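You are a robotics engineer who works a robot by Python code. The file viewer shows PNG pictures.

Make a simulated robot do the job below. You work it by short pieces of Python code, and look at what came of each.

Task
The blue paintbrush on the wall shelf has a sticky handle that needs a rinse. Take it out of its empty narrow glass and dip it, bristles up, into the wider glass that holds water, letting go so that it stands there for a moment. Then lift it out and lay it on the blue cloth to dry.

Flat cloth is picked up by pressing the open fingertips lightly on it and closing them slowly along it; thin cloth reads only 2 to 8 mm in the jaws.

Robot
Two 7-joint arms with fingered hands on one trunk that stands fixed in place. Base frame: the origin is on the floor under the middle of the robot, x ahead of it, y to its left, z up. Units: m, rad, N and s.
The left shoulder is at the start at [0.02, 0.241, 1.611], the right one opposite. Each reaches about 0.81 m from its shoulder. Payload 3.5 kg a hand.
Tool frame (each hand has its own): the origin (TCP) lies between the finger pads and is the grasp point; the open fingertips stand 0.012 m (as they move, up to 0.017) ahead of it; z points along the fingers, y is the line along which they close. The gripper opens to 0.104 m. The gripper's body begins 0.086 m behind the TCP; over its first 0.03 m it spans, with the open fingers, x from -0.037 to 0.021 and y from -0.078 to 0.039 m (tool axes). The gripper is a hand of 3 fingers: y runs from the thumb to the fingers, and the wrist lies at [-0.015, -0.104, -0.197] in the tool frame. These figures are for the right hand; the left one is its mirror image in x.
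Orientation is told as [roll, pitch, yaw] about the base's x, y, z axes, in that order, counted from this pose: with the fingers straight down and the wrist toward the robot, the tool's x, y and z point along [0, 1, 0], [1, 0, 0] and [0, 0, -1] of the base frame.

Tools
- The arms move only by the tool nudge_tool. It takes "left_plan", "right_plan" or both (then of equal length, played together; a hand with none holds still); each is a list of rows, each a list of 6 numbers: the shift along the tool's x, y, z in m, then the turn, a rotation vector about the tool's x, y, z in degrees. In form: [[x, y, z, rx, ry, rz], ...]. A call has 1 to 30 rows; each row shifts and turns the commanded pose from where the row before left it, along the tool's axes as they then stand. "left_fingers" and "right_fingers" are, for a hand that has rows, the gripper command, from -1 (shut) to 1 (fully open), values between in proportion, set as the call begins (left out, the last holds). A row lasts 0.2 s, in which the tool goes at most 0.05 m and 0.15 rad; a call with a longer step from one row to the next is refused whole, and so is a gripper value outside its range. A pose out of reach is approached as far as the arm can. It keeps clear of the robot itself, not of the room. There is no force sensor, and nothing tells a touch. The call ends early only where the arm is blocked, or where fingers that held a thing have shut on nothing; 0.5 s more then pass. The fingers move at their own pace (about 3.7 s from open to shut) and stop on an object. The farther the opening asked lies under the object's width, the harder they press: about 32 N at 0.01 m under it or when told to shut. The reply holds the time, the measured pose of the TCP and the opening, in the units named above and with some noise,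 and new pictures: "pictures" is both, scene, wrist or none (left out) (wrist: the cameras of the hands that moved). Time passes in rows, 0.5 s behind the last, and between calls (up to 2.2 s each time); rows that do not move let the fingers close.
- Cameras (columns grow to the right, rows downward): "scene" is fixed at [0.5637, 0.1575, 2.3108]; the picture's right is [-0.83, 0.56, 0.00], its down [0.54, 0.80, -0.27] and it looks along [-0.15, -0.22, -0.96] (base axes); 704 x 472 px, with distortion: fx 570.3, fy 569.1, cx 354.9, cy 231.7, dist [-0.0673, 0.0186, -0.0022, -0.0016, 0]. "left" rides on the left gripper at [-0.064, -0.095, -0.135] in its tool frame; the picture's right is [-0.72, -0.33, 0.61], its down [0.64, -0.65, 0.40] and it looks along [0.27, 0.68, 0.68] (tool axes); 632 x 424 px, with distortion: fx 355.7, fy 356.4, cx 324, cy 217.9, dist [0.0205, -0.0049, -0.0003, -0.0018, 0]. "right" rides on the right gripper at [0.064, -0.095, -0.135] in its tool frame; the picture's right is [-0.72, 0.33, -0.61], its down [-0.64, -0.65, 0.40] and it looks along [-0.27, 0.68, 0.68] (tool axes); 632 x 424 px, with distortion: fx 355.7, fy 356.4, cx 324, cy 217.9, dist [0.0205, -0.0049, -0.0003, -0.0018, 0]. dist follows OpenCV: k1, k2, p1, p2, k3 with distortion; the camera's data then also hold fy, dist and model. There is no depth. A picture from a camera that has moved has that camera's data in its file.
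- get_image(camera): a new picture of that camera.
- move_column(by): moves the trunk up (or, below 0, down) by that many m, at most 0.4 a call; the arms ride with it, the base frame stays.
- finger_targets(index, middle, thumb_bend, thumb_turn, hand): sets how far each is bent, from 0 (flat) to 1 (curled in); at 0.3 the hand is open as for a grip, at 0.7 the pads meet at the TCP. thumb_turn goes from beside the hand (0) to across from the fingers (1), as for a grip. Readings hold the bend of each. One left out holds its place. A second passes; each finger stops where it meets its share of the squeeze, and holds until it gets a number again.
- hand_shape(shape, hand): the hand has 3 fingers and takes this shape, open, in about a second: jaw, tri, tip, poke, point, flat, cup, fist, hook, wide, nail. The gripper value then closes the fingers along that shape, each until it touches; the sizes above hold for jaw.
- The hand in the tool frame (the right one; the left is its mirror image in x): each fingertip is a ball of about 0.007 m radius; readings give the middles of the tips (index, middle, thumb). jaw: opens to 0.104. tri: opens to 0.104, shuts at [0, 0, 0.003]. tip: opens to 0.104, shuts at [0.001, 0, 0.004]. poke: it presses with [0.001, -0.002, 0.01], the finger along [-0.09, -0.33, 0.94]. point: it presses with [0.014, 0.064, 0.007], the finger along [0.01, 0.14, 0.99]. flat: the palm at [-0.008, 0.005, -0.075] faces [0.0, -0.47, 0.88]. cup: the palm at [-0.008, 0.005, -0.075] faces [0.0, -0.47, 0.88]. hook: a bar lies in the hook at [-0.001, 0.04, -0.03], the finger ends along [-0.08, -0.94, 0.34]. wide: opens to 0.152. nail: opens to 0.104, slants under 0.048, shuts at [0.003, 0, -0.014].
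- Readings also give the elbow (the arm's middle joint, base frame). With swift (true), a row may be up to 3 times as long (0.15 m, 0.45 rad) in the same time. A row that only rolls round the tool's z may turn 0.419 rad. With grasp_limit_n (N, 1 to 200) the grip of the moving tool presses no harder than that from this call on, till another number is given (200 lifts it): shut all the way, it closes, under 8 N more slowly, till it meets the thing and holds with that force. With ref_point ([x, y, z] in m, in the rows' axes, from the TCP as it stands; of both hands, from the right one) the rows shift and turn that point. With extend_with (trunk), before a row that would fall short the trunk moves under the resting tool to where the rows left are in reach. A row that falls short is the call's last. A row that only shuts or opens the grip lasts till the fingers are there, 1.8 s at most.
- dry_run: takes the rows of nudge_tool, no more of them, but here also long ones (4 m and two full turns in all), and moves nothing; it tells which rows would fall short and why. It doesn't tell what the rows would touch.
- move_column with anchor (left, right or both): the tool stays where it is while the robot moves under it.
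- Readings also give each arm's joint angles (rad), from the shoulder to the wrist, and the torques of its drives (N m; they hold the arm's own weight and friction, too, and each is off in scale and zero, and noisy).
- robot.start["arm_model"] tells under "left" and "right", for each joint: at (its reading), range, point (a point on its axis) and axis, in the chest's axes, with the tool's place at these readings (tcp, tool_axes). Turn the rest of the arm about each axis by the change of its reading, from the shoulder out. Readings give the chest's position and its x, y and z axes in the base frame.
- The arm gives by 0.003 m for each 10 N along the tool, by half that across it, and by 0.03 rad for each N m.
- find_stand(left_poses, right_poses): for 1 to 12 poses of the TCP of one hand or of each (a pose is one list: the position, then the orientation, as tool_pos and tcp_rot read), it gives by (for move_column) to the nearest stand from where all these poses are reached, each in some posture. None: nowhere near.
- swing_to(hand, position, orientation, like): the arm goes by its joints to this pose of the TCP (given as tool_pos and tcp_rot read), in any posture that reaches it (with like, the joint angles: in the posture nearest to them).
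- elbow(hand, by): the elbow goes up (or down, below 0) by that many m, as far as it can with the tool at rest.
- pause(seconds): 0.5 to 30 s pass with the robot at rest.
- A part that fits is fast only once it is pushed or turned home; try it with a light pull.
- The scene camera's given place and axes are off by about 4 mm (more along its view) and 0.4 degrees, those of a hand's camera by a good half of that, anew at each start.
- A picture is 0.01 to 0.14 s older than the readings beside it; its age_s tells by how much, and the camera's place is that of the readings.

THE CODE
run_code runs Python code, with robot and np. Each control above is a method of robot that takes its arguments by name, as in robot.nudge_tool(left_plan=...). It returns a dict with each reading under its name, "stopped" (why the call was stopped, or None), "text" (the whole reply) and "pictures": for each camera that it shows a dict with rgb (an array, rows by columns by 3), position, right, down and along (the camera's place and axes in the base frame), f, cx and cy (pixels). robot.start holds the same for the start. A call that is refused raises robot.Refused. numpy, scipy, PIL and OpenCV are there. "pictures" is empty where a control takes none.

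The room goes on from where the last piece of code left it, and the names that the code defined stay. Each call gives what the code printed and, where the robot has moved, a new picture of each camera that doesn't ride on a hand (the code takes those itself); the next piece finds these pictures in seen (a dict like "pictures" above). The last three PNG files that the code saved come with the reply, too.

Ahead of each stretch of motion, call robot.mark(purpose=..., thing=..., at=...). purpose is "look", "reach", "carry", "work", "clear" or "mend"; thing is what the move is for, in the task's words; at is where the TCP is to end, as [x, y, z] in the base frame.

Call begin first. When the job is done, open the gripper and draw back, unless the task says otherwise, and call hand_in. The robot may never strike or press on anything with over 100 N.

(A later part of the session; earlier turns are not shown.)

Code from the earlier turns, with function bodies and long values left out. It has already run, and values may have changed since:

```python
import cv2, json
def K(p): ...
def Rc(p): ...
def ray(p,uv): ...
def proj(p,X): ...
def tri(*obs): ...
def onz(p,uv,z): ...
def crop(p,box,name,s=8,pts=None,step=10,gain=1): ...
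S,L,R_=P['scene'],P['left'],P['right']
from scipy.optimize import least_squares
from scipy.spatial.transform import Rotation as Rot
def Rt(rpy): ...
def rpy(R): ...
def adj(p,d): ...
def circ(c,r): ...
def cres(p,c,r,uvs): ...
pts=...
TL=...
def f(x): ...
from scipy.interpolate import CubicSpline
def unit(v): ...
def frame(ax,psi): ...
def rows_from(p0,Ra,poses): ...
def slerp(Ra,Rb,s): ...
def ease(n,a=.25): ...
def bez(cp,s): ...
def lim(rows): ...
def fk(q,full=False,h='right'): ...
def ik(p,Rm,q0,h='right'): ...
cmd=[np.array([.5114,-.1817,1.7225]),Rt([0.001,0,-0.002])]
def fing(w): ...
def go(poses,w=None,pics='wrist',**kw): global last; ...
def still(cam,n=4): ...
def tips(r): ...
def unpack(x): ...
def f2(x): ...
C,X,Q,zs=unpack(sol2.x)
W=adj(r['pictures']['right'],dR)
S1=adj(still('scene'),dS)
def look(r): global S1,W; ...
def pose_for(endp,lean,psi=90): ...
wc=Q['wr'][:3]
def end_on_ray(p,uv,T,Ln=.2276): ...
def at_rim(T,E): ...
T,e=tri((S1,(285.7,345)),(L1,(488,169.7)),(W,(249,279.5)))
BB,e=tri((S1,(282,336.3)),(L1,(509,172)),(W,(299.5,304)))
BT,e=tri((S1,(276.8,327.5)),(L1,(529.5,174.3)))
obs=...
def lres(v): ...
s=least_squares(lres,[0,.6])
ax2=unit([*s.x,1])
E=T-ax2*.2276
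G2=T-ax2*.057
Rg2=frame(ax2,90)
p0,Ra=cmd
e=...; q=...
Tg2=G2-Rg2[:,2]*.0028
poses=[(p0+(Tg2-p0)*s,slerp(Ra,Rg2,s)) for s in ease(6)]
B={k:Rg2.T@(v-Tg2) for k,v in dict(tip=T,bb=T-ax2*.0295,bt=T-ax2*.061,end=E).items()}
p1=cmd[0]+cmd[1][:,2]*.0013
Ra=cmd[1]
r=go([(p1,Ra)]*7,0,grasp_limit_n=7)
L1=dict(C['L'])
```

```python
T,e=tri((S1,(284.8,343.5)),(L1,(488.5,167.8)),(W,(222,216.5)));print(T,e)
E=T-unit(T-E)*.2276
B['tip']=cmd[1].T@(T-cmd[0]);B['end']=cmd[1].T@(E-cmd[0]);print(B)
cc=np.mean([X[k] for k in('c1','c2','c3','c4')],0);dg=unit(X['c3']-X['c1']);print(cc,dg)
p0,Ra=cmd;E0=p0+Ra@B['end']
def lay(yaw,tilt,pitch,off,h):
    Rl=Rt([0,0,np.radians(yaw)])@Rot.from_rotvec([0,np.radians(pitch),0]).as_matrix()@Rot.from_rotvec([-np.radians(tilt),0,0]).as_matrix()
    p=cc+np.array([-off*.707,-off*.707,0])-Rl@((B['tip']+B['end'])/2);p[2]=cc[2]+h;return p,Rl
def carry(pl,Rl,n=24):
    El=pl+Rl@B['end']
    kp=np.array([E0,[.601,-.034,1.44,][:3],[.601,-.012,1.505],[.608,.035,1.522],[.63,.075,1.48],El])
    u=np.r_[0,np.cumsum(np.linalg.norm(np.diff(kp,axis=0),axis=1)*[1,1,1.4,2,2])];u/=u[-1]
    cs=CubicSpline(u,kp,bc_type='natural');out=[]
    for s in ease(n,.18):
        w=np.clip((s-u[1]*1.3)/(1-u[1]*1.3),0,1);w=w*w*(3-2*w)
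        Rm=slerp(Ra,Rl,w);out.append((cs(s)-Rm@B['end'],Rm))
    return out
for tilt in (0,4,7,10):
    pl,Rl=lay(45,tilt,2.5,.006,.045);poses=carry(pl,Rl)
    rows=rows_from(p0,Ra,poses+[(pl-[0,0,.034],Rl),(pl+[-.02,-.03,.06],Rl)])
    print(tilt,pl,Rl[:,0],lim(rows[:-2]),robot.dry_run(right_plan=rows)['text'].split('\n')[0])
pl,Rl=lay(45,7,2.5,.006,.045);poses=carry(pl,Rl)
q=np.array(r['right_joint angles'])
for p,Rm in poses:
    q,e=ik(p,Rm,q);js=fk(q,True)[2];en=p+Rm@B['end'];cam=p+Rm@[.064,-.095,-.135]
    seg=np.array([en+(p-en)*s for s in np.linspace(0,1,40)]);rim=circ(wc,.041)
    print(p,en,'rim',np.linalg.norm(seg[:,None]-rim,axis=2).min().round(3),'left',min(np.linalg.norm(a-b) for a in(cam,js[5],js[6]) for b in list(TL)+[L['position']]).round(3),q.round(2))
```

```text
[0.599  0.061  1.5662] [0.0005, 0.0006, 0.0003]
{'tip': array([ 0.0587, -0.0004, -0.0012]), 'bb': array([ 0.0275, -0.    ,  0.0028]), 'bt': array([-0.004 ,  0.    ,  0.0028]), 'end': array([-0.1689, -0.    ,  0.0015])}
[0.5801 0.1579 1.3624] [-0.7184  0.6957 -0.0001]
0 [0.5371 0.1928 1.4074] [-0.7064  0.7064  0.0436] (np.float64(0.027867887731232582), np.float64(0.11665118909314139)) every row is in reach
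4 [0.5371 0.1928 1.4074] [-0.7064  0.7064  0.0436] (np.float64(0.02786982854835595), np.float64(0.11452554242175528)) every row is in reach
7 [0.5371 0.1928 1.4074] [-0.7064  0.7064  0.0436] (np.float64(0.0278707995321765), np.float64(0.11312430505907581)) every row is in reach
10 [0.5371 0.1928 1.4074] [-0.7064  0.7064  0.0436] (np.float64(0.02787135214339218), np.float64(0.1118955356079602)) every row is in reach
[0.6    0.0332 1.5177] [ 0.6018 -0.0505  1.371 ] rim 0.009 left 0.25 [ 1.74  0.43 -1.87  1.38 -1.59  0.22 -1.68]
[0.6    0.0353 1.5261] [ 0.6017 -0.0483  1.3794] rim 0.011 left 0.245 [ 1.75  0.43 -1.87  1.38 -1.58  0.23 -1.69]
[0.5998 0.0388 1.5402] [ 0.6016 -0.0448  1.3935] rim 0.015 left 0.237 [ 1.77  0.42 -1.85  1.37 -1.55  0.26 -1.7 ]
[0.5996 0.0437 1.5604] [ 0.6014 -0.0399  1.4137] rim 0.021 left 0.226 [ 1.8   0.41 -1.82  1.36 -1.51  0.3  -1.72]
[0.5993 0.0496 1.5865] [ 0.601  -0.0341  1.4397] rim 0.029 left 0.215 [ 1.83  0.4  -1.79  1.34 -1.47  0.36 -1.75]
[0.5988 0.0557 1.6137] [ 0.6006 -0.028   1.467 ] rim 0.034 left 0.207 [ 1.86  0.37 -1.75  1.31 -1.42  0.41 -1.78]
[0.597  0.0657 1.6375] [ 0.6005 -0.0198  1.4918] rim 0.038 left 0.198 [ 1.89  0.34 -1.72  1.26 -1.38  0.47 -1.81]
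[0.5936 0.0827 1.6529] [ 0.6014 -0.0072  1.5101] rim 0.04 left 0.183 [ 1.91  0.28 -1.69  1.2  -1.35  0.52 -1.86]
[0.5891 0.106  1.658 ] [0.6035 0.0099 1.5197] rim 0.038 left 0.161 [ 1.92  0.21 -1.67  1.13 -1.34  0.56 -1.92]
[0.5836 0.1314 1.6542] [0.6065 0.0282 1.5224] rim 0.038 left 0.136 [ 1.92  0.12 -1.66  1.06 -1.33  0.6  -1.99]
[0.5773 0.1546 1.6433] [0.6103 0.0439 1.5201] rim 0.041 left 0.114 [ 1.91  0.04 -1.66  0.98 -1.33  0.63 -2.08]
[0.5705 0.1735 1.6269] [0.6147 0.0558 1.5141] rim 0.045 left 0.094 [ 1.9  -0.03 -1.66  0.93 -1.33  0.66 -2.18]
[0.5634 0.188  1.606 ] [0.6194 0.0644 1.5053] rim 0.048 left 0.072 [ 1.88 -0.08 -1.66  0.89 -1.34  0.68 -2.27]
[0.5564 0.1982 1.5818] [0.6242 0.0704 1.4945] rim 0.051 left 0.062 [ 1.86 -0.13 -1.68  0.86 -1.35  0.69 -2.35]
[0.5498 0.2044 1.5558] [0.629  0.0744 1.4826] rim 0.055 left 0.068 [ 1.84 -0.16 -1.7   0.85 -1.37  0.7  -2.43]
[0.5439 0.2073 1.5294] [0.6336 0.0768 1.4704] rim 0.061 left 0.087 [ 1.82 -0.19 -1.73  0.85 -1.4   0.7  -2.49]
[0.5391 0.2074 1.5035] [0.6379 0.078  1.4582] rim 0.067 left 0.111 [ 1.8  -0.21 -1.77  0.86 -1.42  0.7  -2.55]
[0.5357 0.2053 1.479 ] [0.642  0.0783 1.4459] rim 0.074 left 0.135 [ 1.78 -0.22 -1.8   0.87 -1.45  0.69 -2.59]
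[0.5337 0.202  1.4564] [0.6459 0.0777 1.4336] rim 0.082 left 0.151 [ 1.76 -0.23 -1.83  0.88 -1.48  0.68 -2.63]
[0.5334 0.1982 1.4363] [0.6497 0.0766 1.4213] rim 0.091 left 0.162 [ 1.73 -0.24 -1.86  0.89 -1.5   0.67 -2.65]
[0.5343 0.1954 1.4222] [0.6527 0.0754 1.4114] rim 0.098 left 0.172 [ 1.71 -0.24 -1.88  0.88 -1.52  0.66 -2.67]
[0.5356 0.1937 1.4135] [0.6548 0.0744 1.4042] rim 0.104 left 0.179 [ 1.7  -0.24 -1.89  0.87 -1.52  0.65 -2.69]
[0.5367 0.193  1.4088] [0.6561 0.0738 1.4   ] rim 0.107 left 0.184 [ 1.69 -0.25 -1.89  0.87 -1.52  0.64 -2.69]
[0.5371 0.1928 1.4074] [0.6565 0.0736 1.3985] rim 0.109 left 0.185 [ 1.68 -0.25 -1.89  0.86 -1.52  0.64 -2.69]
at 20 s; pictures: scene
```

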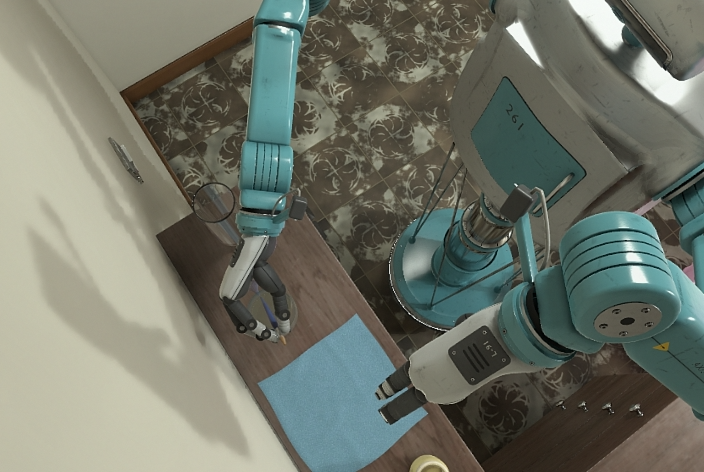

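```python
sm=lambda w:(lambda w:w*w*(3-2*w))(np.clip(w,0,1))
def carry(pl,Rl,n=22):
    El=pl+Rl@B['end']
    kp=np.array([E0,[.601,-.036,1.44],[.601,-.016,1.497],[.606,.030,1.512],[.622,.070,1.470],El])
    u=np.r_[0,np.cumsum(np.linalg.norm(np.diff(kp,axis=0),axis=1)*[1,1.1,1.6,1.5,2])];u/=u[-1]
    cs=CubicSpline(u,kp,bc_type='natural');out=[];a,b=rpy(Ra),rpy(Rl)
    for s in ease(n,.18):
        w1=sm((s-.16)/.70);w2=sm((s-.5)/.5)
        Rm=Rt(a+(b-a)*[w1,w1,w2]);out.append((cs(s)-Rm@B['end'],Rm))
    return out
pl,Rl=lay(45,4,2.0,.005,.045);poses=carry(pl,Rl)
rows=rows_from(p0,Ra,poses+[(pl-[0,0,.034],Rl),(pl+[-.02,-.03,.06],Rl)])
print(lim(rows[:-2]),robot.dry_run(right_plan=rows)['text'].split('\n')[0])
q=np.array(r['right_joint angles'])
for p,Rm in poses:
    q,e=ik(p,Rm,q);js=fk(q,True)[2];en=p+Rm@B['end'];cam=p+Rm@[.064,-.095,-.135]
    seg=np.array([en+(p-en)*s for s in np.linspace(0,1,40)]);rim=circ(wc,.041)
    print(p,en,'rim',np.linalg.norm(seg[:,None]-rim,axis=2).min().round(3),'left',np.array([min(np.linalg.norm(a-b) for b in list(TL)+[L['position']]) for a in(cam,js[5],js[6],p+Rm@B['tip'],p+Rm@[0,-.04,-.08])]).round(3),q.round(2))
```

```text
(np.float64(0.03649777757601409), np.float64(0.14610694824833795)) right hand would fall short: row 12, 13, 14, 15, 16, 17 (row 12: joint 2 at its end (1 is at the shoulder); short by 0.029 m and 0.105 rad; another posture of the arm reaches the last pose; with extend_with the robot looks for a place from which the rows are in reach)
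[0.6    0.0332 1.5181] [ 0.6017 -0.0505  1.3714] rim 0.009 left [0.25  0.351 0.324 0.215 0.281] [ 1.74  0.43 -1.87  1.38 -1.59  0.22 -1.68]
[0.5999 0.0351 1.5276] [ 0.6016 -0.0485  1.3809] rim 0.012 left [0.245 0.346 0.318 0.207 0.273] [ 1.76  0.43 -1.86  1.38 -1.57  0.24 -1.69]
[0.5997 0.0384 1.5435] [ 0.6015 -0.0452  1.3968] rim 0.017 left [0.236 0.337 0.308 0.192 0.26 ] [ 1.78  0.43 -1.84  1.37 -1.54  0.27 -1.71]
[0.5995 0.0431 1.5658] [ 0.6012 -0.0405  1.4191] rim 0.024 left [0.226 0.326 0.295 0.173 0.244] [ 1.81  0.41 -1.81  1.36 -1.5   0.31 -1.73]
[0.5992 0.0487 1.591 ] [ 0.601  -0.035   1.4443] rim 0.032 left [0.216 0.314 0.281 0.153 0.226] [ 1.84  0.4  -1.78  1.34 -1.46  0.37 -1.76]
[0.5989 0.0582 1.6136] [ 0.6008 -0.0288  1.4688] rim 0.033 left [0.202 0.299 0.263 0.132 0.206] [ 1.87  0.36 -1.76  1.29 -1.42  0.43 -1.78]
[0.5986 0.0742 1.6299] [ 0.6008 -0.0204  1.49  ] rim 0.037 left [0.18  0.276 0.239 0.112 0.181] [ 1.92  0.29 -1.75  1.23 -1.4   0.51 -1.79]
[0.5987 0.0971 1.637 ] [ 0.6014 -0.0083  1.505 ] rim 0.038 left [0.15  0.245 0.208 0.095 0.152] [ 1.95  0.19 -1.75  1.12 -1.39  0.6  -1.82]
[0.5995 0.1247 1.6338] [0.6026 0.0069 1.5128] rim 0.033 left [0.112 0.207 0.171 0.09  0.122] [ 1.97  0.05 -1.75  0.98 -1.37  0.69 -1.87]
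[0.6013 0.1537 1.6209] [0.6048 0.0232 1.5137] rim 0.029 left [0.07  0.165 0.131 0.103 0.096] [ 1.96 -0.12 -1.76  0.77 -1.36  0.78 -1.96]
[0.6044 0.1808 1.5991] [0.608  0.0385 1.508 ] rim 0.028 left [0.034 0.121 0.092 0.133 0.088] [ 1.9  -0.37 -1.75  0.39 -1.34  0.9  -2.15]
[0.6047 0.2036 1.5707] [0.6121 0.0517 1.4972] rim 0.031 left [0.041 0.102 0.083 0.169 0.103] [ 1.83 -0.4  -1.6   0.43 -1.65  0.92 -2.1 ]
[0.5984 0.2209 1.5391] [0.617  0.0624 1.4835] rim 0.04 left [0.078 0.101 0.095 0.206 0.128] [ 1.77 -0.4  -1.57  0.51 -1.79  0.92 -2.1 ]
[0.5871 0.231  1.5079] [0.6224 0.0705 1.469 ] rim 0.052 left [0.118 0.102 0.116 0.24  0.157] [ 1.72 -0.4  -1.57  0.58 -1.87  0.92 -2.16]
[0.573  0.2335 1.4801] [0.6279 0.0756 1.4555] rim 0.063 left [0.146 0.111 0.137 0.268 0.183] [ 1.67 -0.4  -1.57  0.62 -1.92  0.92 -2.27]
[0.5587 0.2291 1.4571] [0.6336 0.0783 1.4432] rim 0.073 left [0.161 0.122 0.154 0.29  0.206] [ 1.63 -0.4  -1.57  0.64 -1.92  0.92 -2.4 ]
[0.5466 0.22   1.4398] [0.6394 0.0791 1.4316] rim 0.082 left [0.174 0.133 0.166 0.306 0.224] [ 1.6  -0.4  -1.57  0.63 -1.88  0.91 -2.57]
[0.5383 0.2089 1.4282] [0.6452 0.0783 1.4208] rim 0.091 left [0.183 0.146 0.175 0.316 0.236] [ 1.58 -0.37 -1.55  0.65 -1.83  0.91 -2.71]
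[0.5352 0.2001 1.419 ] [0.6504 0.0768 1.4116] rim 0.098 left [0.192 0.161 0.186 0.323 0.246] [ 1.55 -0.31 -1.55  0.74 -1.82  0.89 -2.76]
[0.5356 0.1955 1.4125] [0.6542 0.0754 1.4051] rim 0.104 left [0.199 0.171 0.193 0.329 0.253] [ 1.54 -0.28 -1.54  0.76 -1.81  0.88 -2.8 ]
[0.5371 0.1939 1.4087] [0.6565 0.0745 1.4013] rim 0.107 left [0.203 0.176 0.196 0.332 0.257] [ 1.53 -0.28 -1.54  0.75 -1.8   0.87 -2.82]
[0.5378 0.1935 1.4074] [0.6572 0.0742 1.4   ] rim 0.108 left [0.205 0.177 0.198 0.334 0.258] [ 1.53 -0.28 -1.54  0.75 -1.8   0.87 -2.82]
at 20 s; pictures: scene
```

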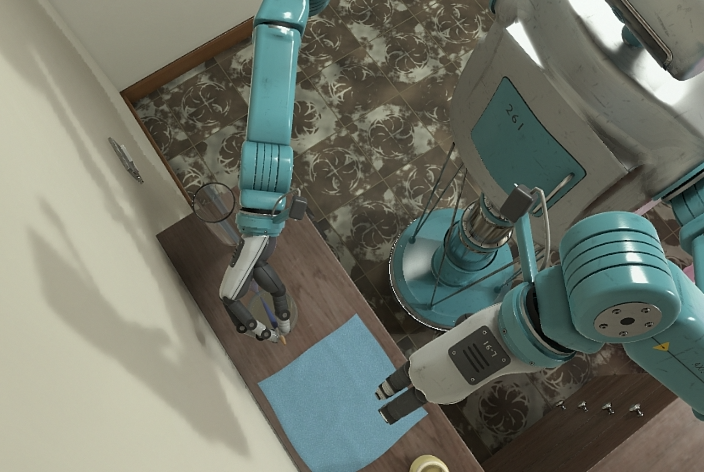

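```python
def carry(pl,Rl,n=22):
    El=pl+Rl@B['end']
    kp=np.array([E0,[.601,-.036,1.44],[.601,-.016,1.497],[.604,.030,1.512],[.616,.068,1.465],El])
    u=np.r_[0,np.cumsum(np.linalg.norm(np.diff(kp,axis=0),axis=1)*[1,1.1,1.3,1.3,2.4])];u/=u[-1]
    cs=CubicSpline(u,kp,bc_type='natural');out=[]
    for s in ease(n,.18):
        w=np.clip((s-.36)/.64,0,1);w=np.where(w<.4,w*w/.8,w-.2)/.8
        Rm=slerp(Ra,Rl,float(w));out.append((cs(s)-Rm@B['end'],Rm))
    return out
pl,Rl=lay(45,4,2.0,.005,.045);poses=carry(pl,Rl)
rows=rows_from(p0,Ra,poses+[(pl-[0,0,.034],Rl),(pl+[-.02,-.03,.06],Rl)])
print(lim(rows[:-2]),robot.dry_run(right_plan=rows)['text'].split('\n')[0])
q=np.array(r['right_joint angles'])
for p,Rm in poses:
    q,e=ik(p,Rm,q);js=fk(q,True)[2];en=p+Rm@B['end'];cam=p+Rm@[.064,-.095,-.135]
    seg=np.array([en+(p-en)*s for s in np.linspace(0,1,40)]);rim=circ(wc,.041)
    hand=p+np.array([[-.037,.039,-.086],[-.028,.05,-.04],[-.045,0,-.13],[-.06,-.08,-.2]])@Rm.T
    print(p,en,'rim',np.linalg.norm(seg[:,None]-rim,axis=2).min().round(3),np.linalg.norm(hand[:,None]-rim,axis=2).min().round(3),'left',np.array([min(np.linalg.norm(a-b) for b in list(TL)+[L['position']]) for a in(cam,js[5],js[6],p+Rm@B['tip'],p+Rm@[0,-.04,-.08])]).round(3),q.round(2))
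```

```text
(np.float64(0.034553958754187986), np.float64(0.13330761383159262)) every row is in reach
[0.6    0.0332 1.5181] [ 0.6017 -0.0505  1.3714] rim 0.009 0.032 left [0.25  0.351 0.324 0.215 0.28 ] [ 1.74  0.43 -1.87  1.38 -1.59  0.22 -1.68]
[0.5999 0.0353 1.5278] [ 0.6016 -0.0483  1.381 ] rim 0.012 0.041 left [0.244 0.345 0.318 0.206 0.273] [ 1.76  0.43 -1.86  1.38 -1.57  0.24 -1.69]
[0.5997 0.0388 1.5438] [ 0.6014 -0.0448  1.3971] rim 0.017 0.057 left [0.236 0.337 0.307 0.192 0.26 ] [ 1.78  0.42 -1.84  1.37 -1.54  0.27 -1.71]
[0.5995 0.0436 1.5663] [ 0.6012 -0.0401  1.4195] rim 0.024 0.079 left [0.225 0.325 0.294 0.173 0.243] [ 1.81  0.41 -1.81  1.36 -1.5   0.31 -1.73]
[0.5992 0.0486 1.5916] [ 0.601  -0.0351  1.4449] rim 0.032 0.104 left [0.216 0.315 0.281 0.152 0.226] [ 1.84  0.4  -1.78  1.34 -1.45  0.37 -1.76]
[0.5991 0.054  1.6161] [ 0.6008 -0.0296  1.4693] rim 0.032 0.129 left [0.209 0.305 0.269 0.134 0.21 ] [ 1.86  0.38 -1.75  1.3  -1.41  0.42 -1.79]
[0.5992 0.0629 1.6373] [ 0.6009 -0.0208  1.4906] rim 0.037 0.15 left [0.201 0.294 0.256 0.117 0.194] [ 1.89  0.34 -1.72  1.26 -1.38  0.46 -1.8 ]
[0.5996 0.0781 1.6526] [ 0.6013 -0.0055  1.5058] rim 0.036 0.167 left [0.188 0.279 0.239 0.101 0.175] [ 1.91  0.29 -1.7   1.2  -1.36  0.49 -1.8 ]
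[0.6003 0.0984 1.6596] [0.6024 0.0143 1.5131] rim 0.03 0.177 left [0.17  0.259 0.218 0.086 0.154] [ 1.91  0.23 -1.7   1.14 -1.36  0.51 -1.8 ]
[0.5995 0.121  1.6552] [0.6045 0.0337 1.5106] rim 0.028 0.18 left [0.147 0.236 0.196 0.075 0.134] [ 1.91  0.16 -1.69  1.08 -1.36  0.52 -1.83]
[0.5968 0.1424 1.639 ] [0.6077 0.049  1.4986] rim 0.029 0.177 left [0.122 0.214 0.175 0.078 0.119] [ 1.88  0.09 -1.7   1.02 -1.36  0.52 -1.88]
[0.5919 0.1622 1.6146] [0.6118 0.0605 1.4811] rim 0.038 0.168 left [0.099 0.194 0.158 0.092 0.115] [ 1.85  0.03 -1.7   0.97 -1.36  0.53 -1.97]
[0.5845 0.1801 1.586 ] [0.6166 0.0688 1.463 ] rim 0.051 0.16 left [0.086 0.176 0.146 0.119 0.121] [ 1.82 -0.04 -1.7   0.92 -1.37  0.55 -2.08]
[0.5756 0.1946 1.5571] [0.6217 0.0745 1.4476] rim 0.065 0.152 left [0.091 0.162 0.139 0.152 0.135] [ 1.79 -0.1  -1.71  0.87 -1.37  0.58 -2.21]
[0.5672 0.2045 1.5297] [0.6271 0.0779 1.4352] rim 0.076 0.147 left [0.1   0.154 0.14  0.185 0.153] [ 1.76 -0.16 -1.71  0.82 -1.37  0.61 -2.34]
[0.5593 0.2099 1.5035] [0.6328 0.0794 1.4253] rim 0.085 0.144 left [0.114 0.15  0.145 0.217 0.173] [ 1.73 -0.2  -1.73  0.78 -1.38  0.64 -2.45]
[0.5523 0.2111 1.4785] [0.6387 0.0794 1.4173] rim 0.092 0.143 left [0.133 0.152 0.154 0.248 0.194] [ 1.71 -0.24 -1.75  0.75 -1.4   0.67 -2.56]
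[0.5463 0.2085 1.4543] [0.6447 0.0784 1.4107] rim 0.098 0.142 left [0.156 0.157 0.167 0.277 0.215] [ 1.69 -0.27 -1.78  0.74 -1.41  0.7  -2.65]
[0.5419 0.2035 1.4335] [0.6502 0.0768 1.4058] rim 0.103 0.141 left [0.176 0.165 0.179 0.302 0.234] [ 1.68 -0.29 -1.81  0.74 -1.44  0.71 -2.72]
[0.5394 0.1984 1.4189] [0.6541 0.0754 1.4025] rim 0.106 0.141 left [0.192 0.171 0.189 0.32  0.247] [ 1.67 -0.29 -1.83  0.74 -1.45  0.72 -2.77]
[0.5382 0.1948 1.4103] [0.6564 0.0745 1.4006] rim 0.107 0.141 left [0.201 0.176 0.195 0.33  0.255] [ 1.66 -0.3  -1.85  0.74 -1.46  0.73 -2.8 ]
[0.5378 0.1935 1.4074] [0.6572 0.0742 1.4   ] rim 0.108 0.14 left [0.205 0.177 0.198 0.334 0.258] [ 1.66 -0.3  -1.85  0.75 -1.47  0.73 -2.81]
at 20 s; pictures: scene
```

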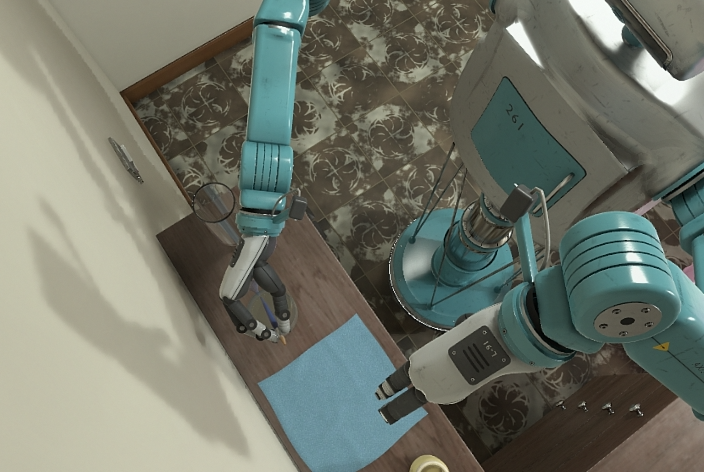

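```python
robot.mark(purpose='carry',thing='blue paintbrush',at=[float(v) for v in pl-[0,0,.032]])
r=go(poses)
look(r)
crop(W,(0,0,632,424),'a.png',2,step=50,pts=proj(W,[cmd[0]+cmd[1]@B[k] for k in ('tip','end')]+[X[k] for k in('c1','c2','c3','c4')]))
L1=dict(C['L']);L1['rgb']=still('left',4)['rgb'];crop(L1,(370,170,632,424),'c.png',4,step=20,pts=proj(L1,[cmd[0]+cmd[1]@B[k] for k in ('tip','end')]),gain=1.5)
```

```text
t 25.2 stopped None cmd [0.5378 0.1935 1.4074] err [-0.001   0.0004 -0.0005] [-0.0012  0.0027  0.0041]
t: 25.2
right_tool_pos: [0.5368, 0.1939, 1.4069]
right_tcp_rot: [0.036, -0.067, 0.787]
right_gripper_width: 0.0017
right_shape: jaw
right_bend: [0.7, 0.7, 0.68, 1.0]
right_fingertips: [[0.0056, 0.0065, 0.0037], [-0.0103, 0.0067, 0.0043], [0.0015, -0.0098, 0.0025]]
right_joint angles: [1.595, -0.284, -1.693, 0.745, -1.635, 0.805, -2.817]
right_joint torques: [15.11, 1.16, 4.77, -0.72, -0.3, -0.68, 0.17]
right_elbow: [0.3024, -0.1282, 1.6155]
right joints allow a turn about the tool's z of: [0.524, 0.0]
trunk travel left (down, up): [-0.705, 0.049]
chest position: [0.0008, 0.0015, 1.6106]
chest axes: [[1.0, 0.0, -0.0007], [0.0, 1.0, -0.0002], [0.0007, 0.0002, 1.0]]
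at 25 s; pictures: scene, b.png, a.png, c.png
```

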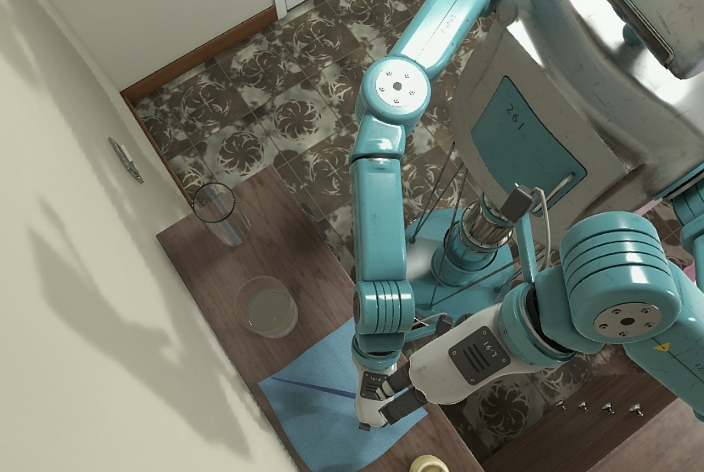

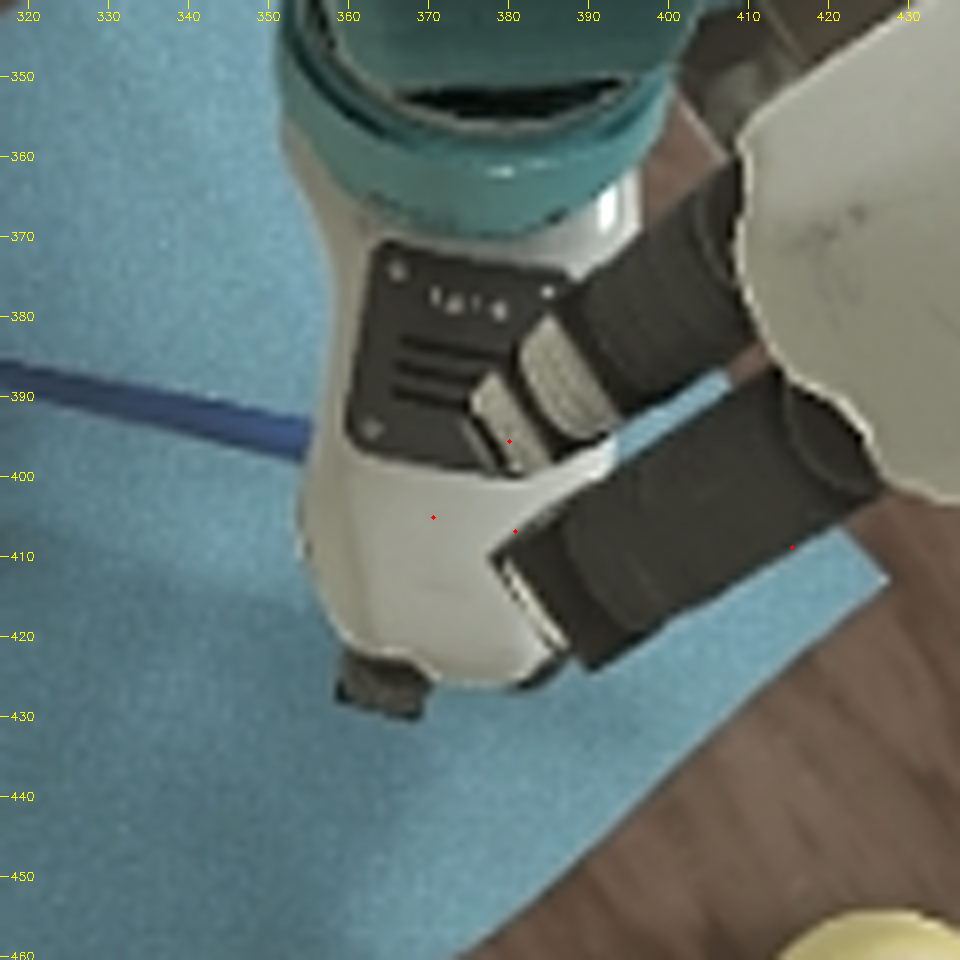

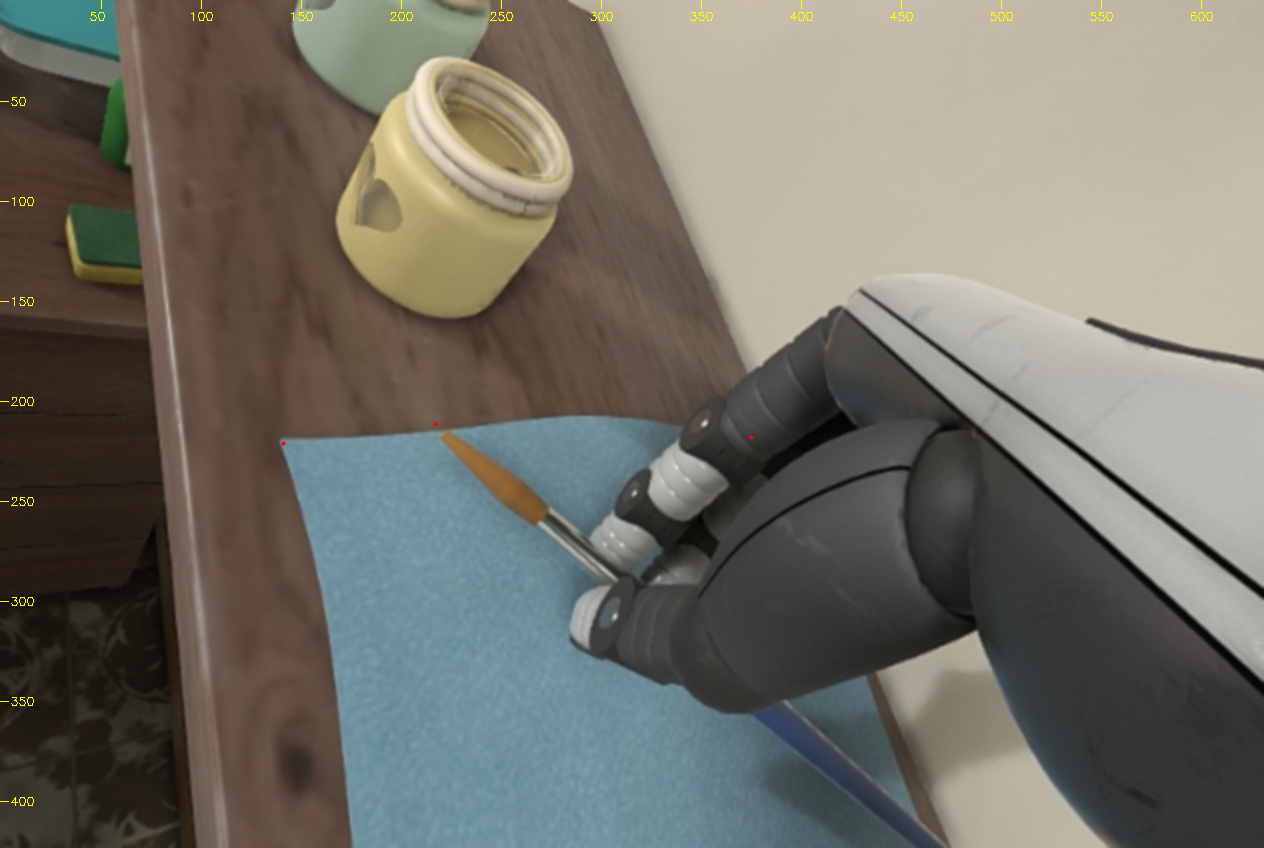

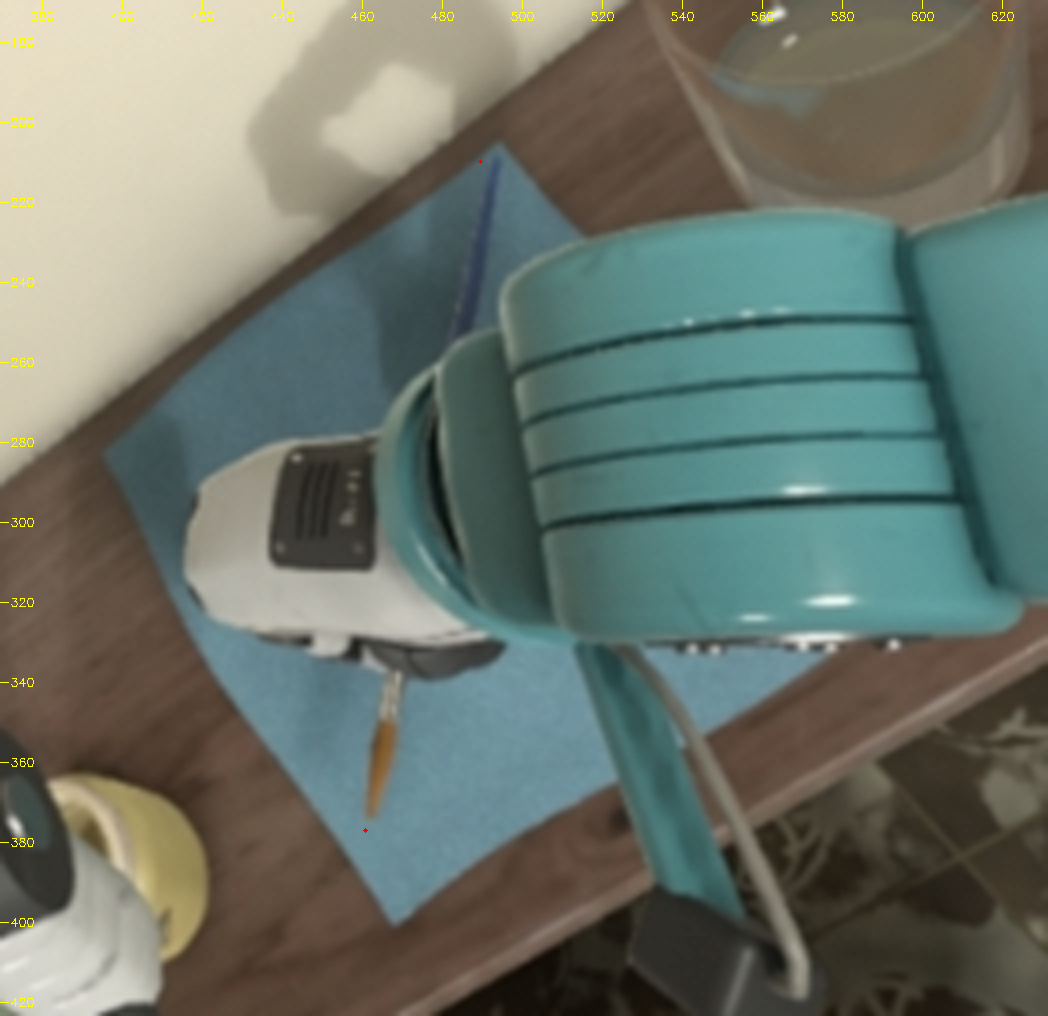

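```python
crop(S1,(250,355,370,425),'a.png',8,gain=1.2)
print('c3',tri((C['S'],pts['c3']['S']),(C['L'],pts['c3']['L']),(W,(139.3,219))))
T,e=tri((L1,(462,374)),(W,(222,216.5)));print('tip',T,e)
E,e=tri((L1,(494,208.5)),(S1,(271,377)));print('end',E,e,np.linalg.norm(T-E),proj(W,[T+(E-T)*s for s in(.5,.6,.7,.8,.9)]))
print(cmd[0]+cmd[1]@B['tip'],cmd[0]+cmd[1]@B['end'],tips(r))
# cloth outline from the first scene picture, checked against the near view
def outline(p):
    a=p['rgb'].astype(int);m=((a[...,2]-a[...,0]>30)&(a[...,2]>a[...,1]+5)).astype(np.uint8)
    c=max(cv2.findContours(m,cv2.RETR_EXTERNAL,cv2.CHAIN_APPROX_NONE)[0],key=cv2.contourArea)[:,0];return c[::8]
ol=np.array([onz(C['L'],uv,1.362) for uv in outline(C['L'])])
crop(W,(120,180,500,424),'b.png',3,step=20,pts=[uv for uv in proj(W,ol) if abs(uv).max()<2000])
poly=ol[:,:2].astype(np.float32)
for sh in [(0,0),(.003,.003),(.004,.007),(.006,.006)]:
    print(sh,[round(cv2.pointPolygonTest(poly,tuple(float(v) for v in a[:2]+sh),True),4) for a in(T,E)])
```

```text
c3 (array([0.4801, 0.255 , 1.3632]), [0.0003, 0.0006, 0.0008])
tip [0.4978 0.2317 1.4108] [0.0005, 0.0005]
end [0.6525 0.0698 1.4042] [0.0005, 0.0005] 0.22400344314955517 [[391.0856 359.9112]
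 [418.9854 383.7117]
 [445.4025 406.2758]
 [470.461  427.7003]
 [494.2648 448.0662]]
[0.496  0.2346 1.4106] [0.6572 0.0742 1.4   ] [[0.5375 0.2027 1.4038]
 [0.5489 0.1917 1.4027]
 [0.5289 0.1882 1.4038]]
(0, 0) [0.0108, 0.0019]
(0.003, 0.003) [0.0138, 0.0052]
(0.004, 0.007) [0.014, 0.0093]
(0.006, 0.006) [0.0148, 0.0087]
at 25 s; pictures: a.png, b.png
```

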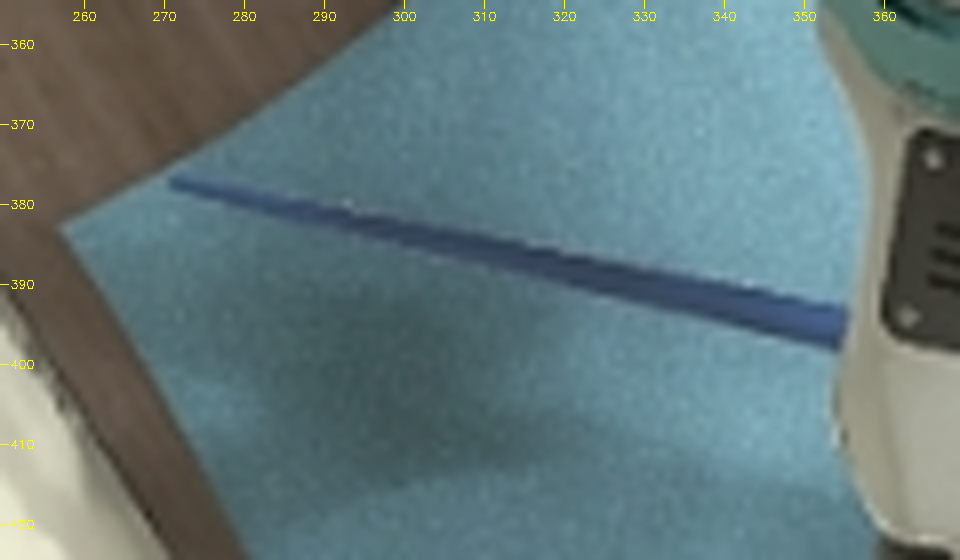

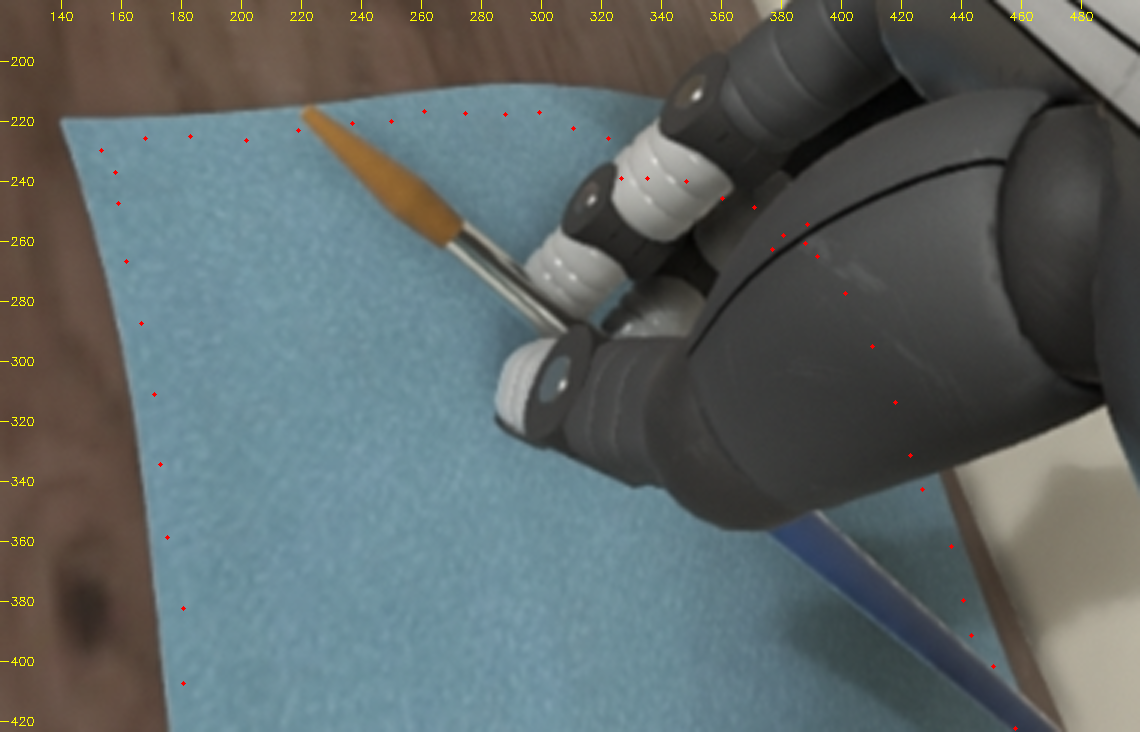

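```python
B['tip']=cmd[1].T@(T-cmd[0]);B['end']=cmd[1].T@(E-cmd[0])
p0,Ra=cmd
R1=Rot.from_rotvec([0,0,np.radians(1.5)]).as_matrix()@Rot.from_rotvec(np.radians(2.0)*unit([1,1,0])).as_matrix()@Ra
p1=p0+[.003,.0065,-.0315]
print(p1+R1@B['tip'],p1+R1@B['end'])
poses=[(bez([p0,p1+[0,0,.014],p1],s),slerp(Ra,R1,min(1,s*1.3))) for s in [.18,.45,.7,.87,.96,1]]
t=robot.dry_run(right_plan=rows_from(p0,Ra,poses))['text'];print(t);assert t.startswith('every') and 1.364<(p1+R1@B['end'])[2]<1.37
robot.mark(purpose='carry',thing='blue paintbrush',at=[float(v) for v in p1])
r=go(poses)
look(r)
crop(W,(120,140,520,424),'a.png',3,step=20)
L1=dict(C['L']);L1['rgb']=still('left',4)['rgb'];crop(L1,(370,170,632,424),'c.png',4,step=20,pts=proj(L1,[cmd[0]+cmd[1]@B[k] for k in ('tip','end')]),gain=1.5)
crop(S1,(240,300,450,472),'b.png',5,gain=1.2,step=20)
```

```text
[0.5    0.2371 1.3812] [0.6585 0.0795 1.3668]
every row is in reach
right fingertips at the last pose, as now bent (base frame): [[0.541, 0.209, 1.373], [0.554, 0.198, 1.372], [0.533, 0.193, 1.373]]
t 26.7 stopped None cmd [0.5408 0.2    1.3759] err [ 0.0007 -0.0021  0.0008] [-0.004   0.0011 -0.0008]
t: 26.7
right_tool_pos: [0.5415, 0.1979, 1.3767]
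right_tcp_rot: [0.068, -0.066, 0.806]
right_gripper_width: 0.0017
right_shape: jaw
right_bend: [0.7, 0.7, 0.68, 1.0]
right_fingertips: [[0.0056, 0.0065, 0.0037], [-0.0103, 0.0067, 0.0043], [0.0015, -0.0098, 0.0025]]
right_joint angles: [1.508, -0.337, -1.667, 0.604, -1.593, 0.764, -2.958]
right_joint torques: [14.47, -0.62, 4.95, -0.52, -0.06, -0.56, 0.05]
right_elbow: [0.2945, -0.1136, 1.5893]
right joints allow a turn about the tool's z of: [0.524, 0.0]
trunk travel left (down, up): [-0.705, 0.049]
chest position: [0.0009, 0.001, 1.6106]
chest axes: [[1.0, 0.0, -0.0007], [0.0, 1.0, 0.0002], [0.0007, -0.0002, 1.0]]
at 27 s; pictures: scene, a.png, c.png, b.png
```

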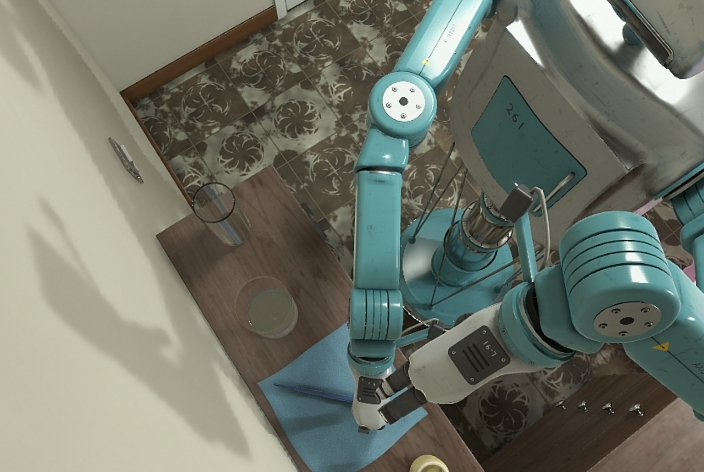

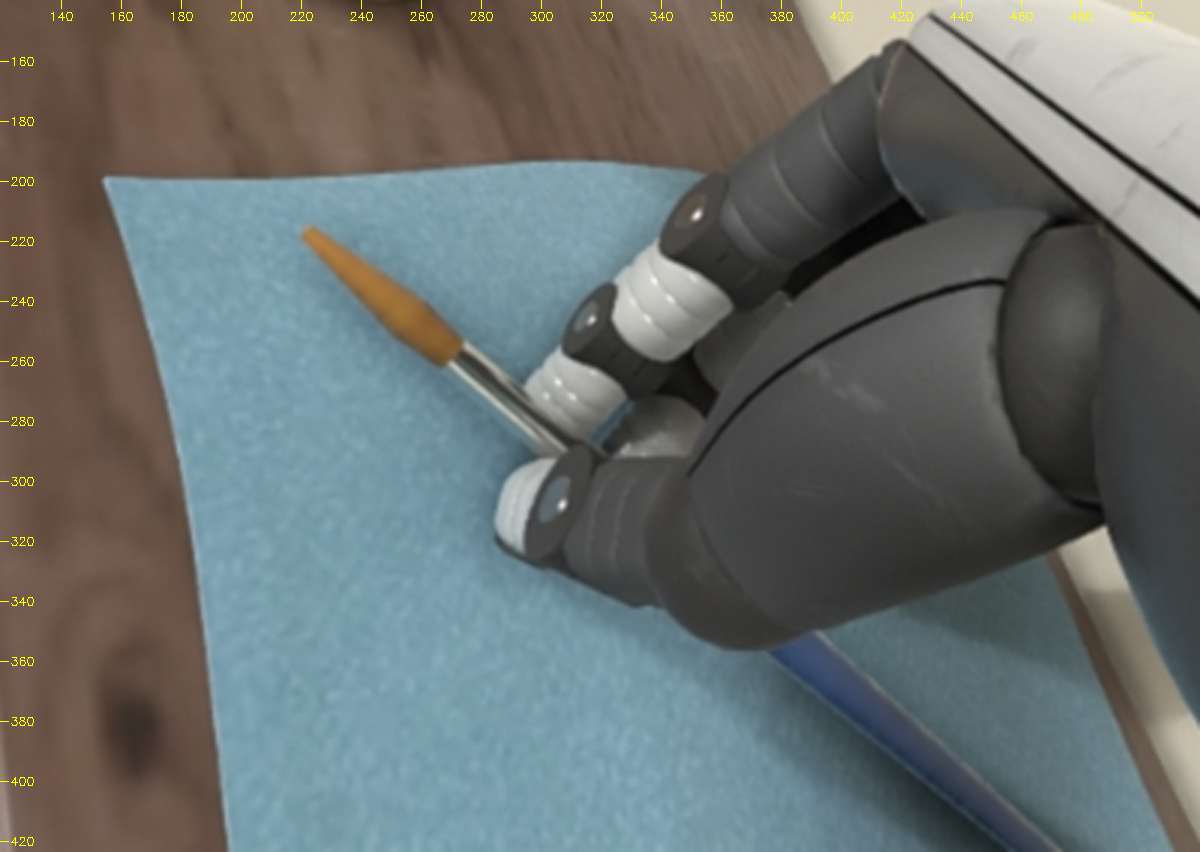

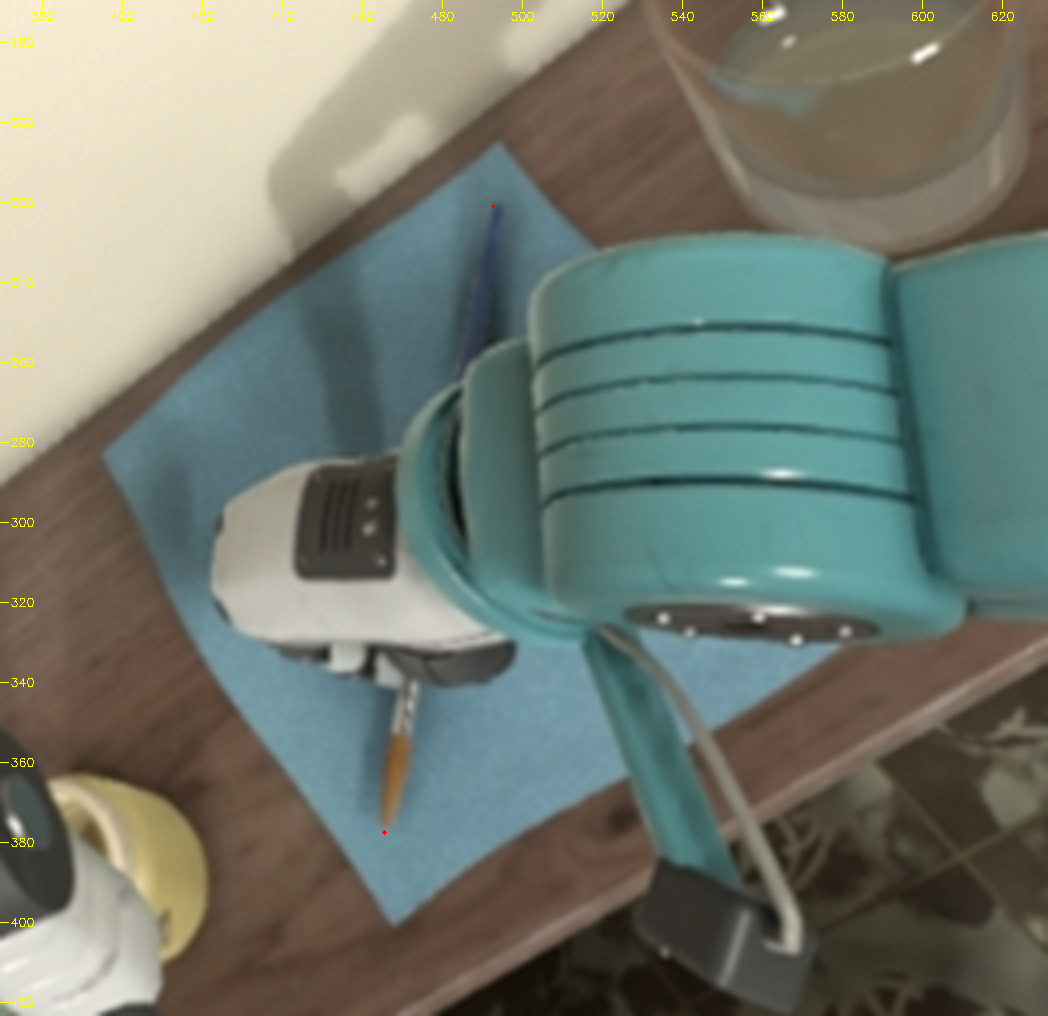

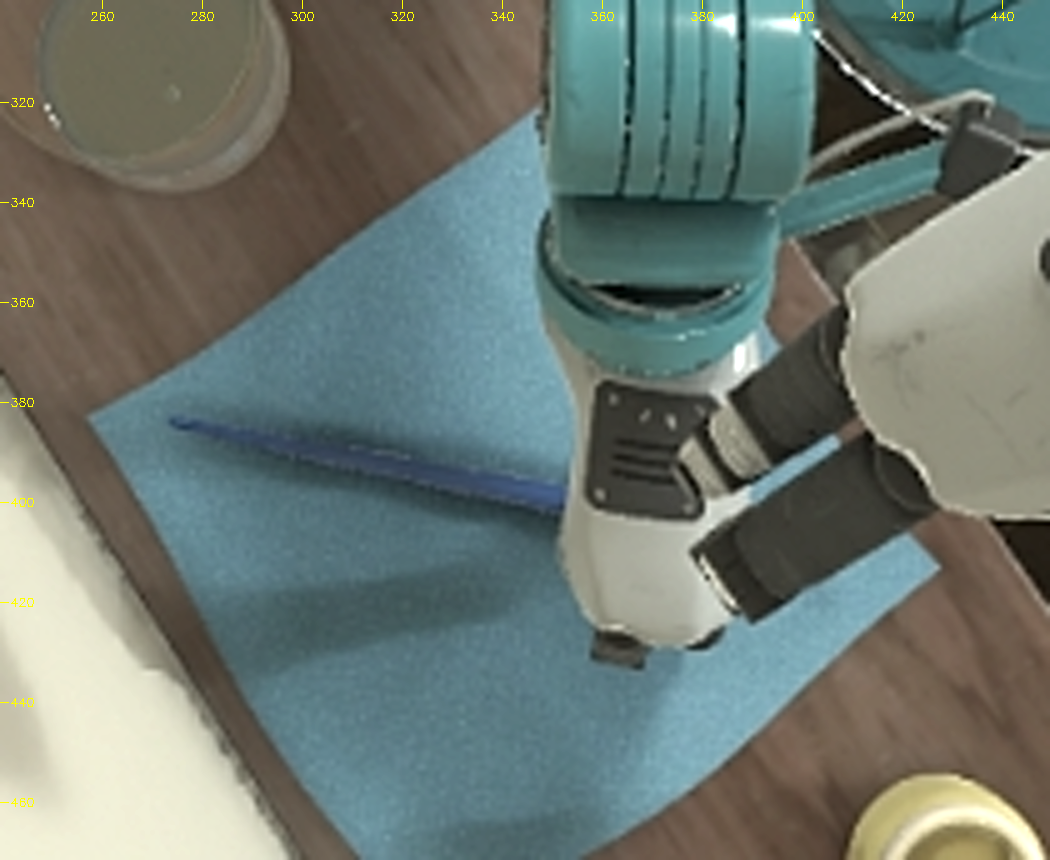

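```python
p1=cmd[0]+[0,0,-.0025];Ra=cmd[1]
robot.mark(purpose='clear',thing='blue paintbrush',at=[float(v) for v in p1])
r=go([(p1,Ra)]*5,.028)
look(r)
crop(W,(120,140,520,424),'a.png',3,step=20)
L1=dict(C['L']);L1['rgb']=still('left',4)['rgb'];crop(L1,(370,170,632,424),'c.png',4,step=20,gain=1.5)
crop(S1,(240,300,450,472),'b.png',5,gain=1.2,step=20)
```

```text
t 28.1 stopped None cmd [0.5408 0.2    1.3734] err [-0.0011 -0.0011  0.0012] [-0.0033  0.0018  0.0002]
t: 28.1
right_tool_pos: [0.5397, 0.1989, 1.3746]
right_tcp_rot: [0.069, -0.066, 0.807]
right_gripper_width: 0.0309
right_shape: jaw
right_bend: [0.59, 0.6, 0.57, 1.0]
right_fingertips: [[0.0058, 0.0209, 0.004], [-0.0116, 0.0213, 0.004], [0.0001, -0.0267, 0.0023]]
right_joint angles: [1.504, -0.339, -1.672, 0.607, -1.597, 0.761, -2.953]
right_joint torques: [14.16, 0.19, 4.38, -0.27, -0.04, -0.39, 0.13]
right_elbow: [0.2955, -0.1144, 1.5897]
right joints allow a turn about the tool's z of: [0.524, 0.0]
trunk travel left (down, up): [-0.705, 0.049]
chest position: [0.0008, 0.0012, 1.6106]
chest axes: [[1.0, 0.0, -0.0007], [0.0, 1.0, 0.0], [0.0007, 0.0, 1.0]]
at 28 s; pictures: scene, a.png, c.png, b.png
```

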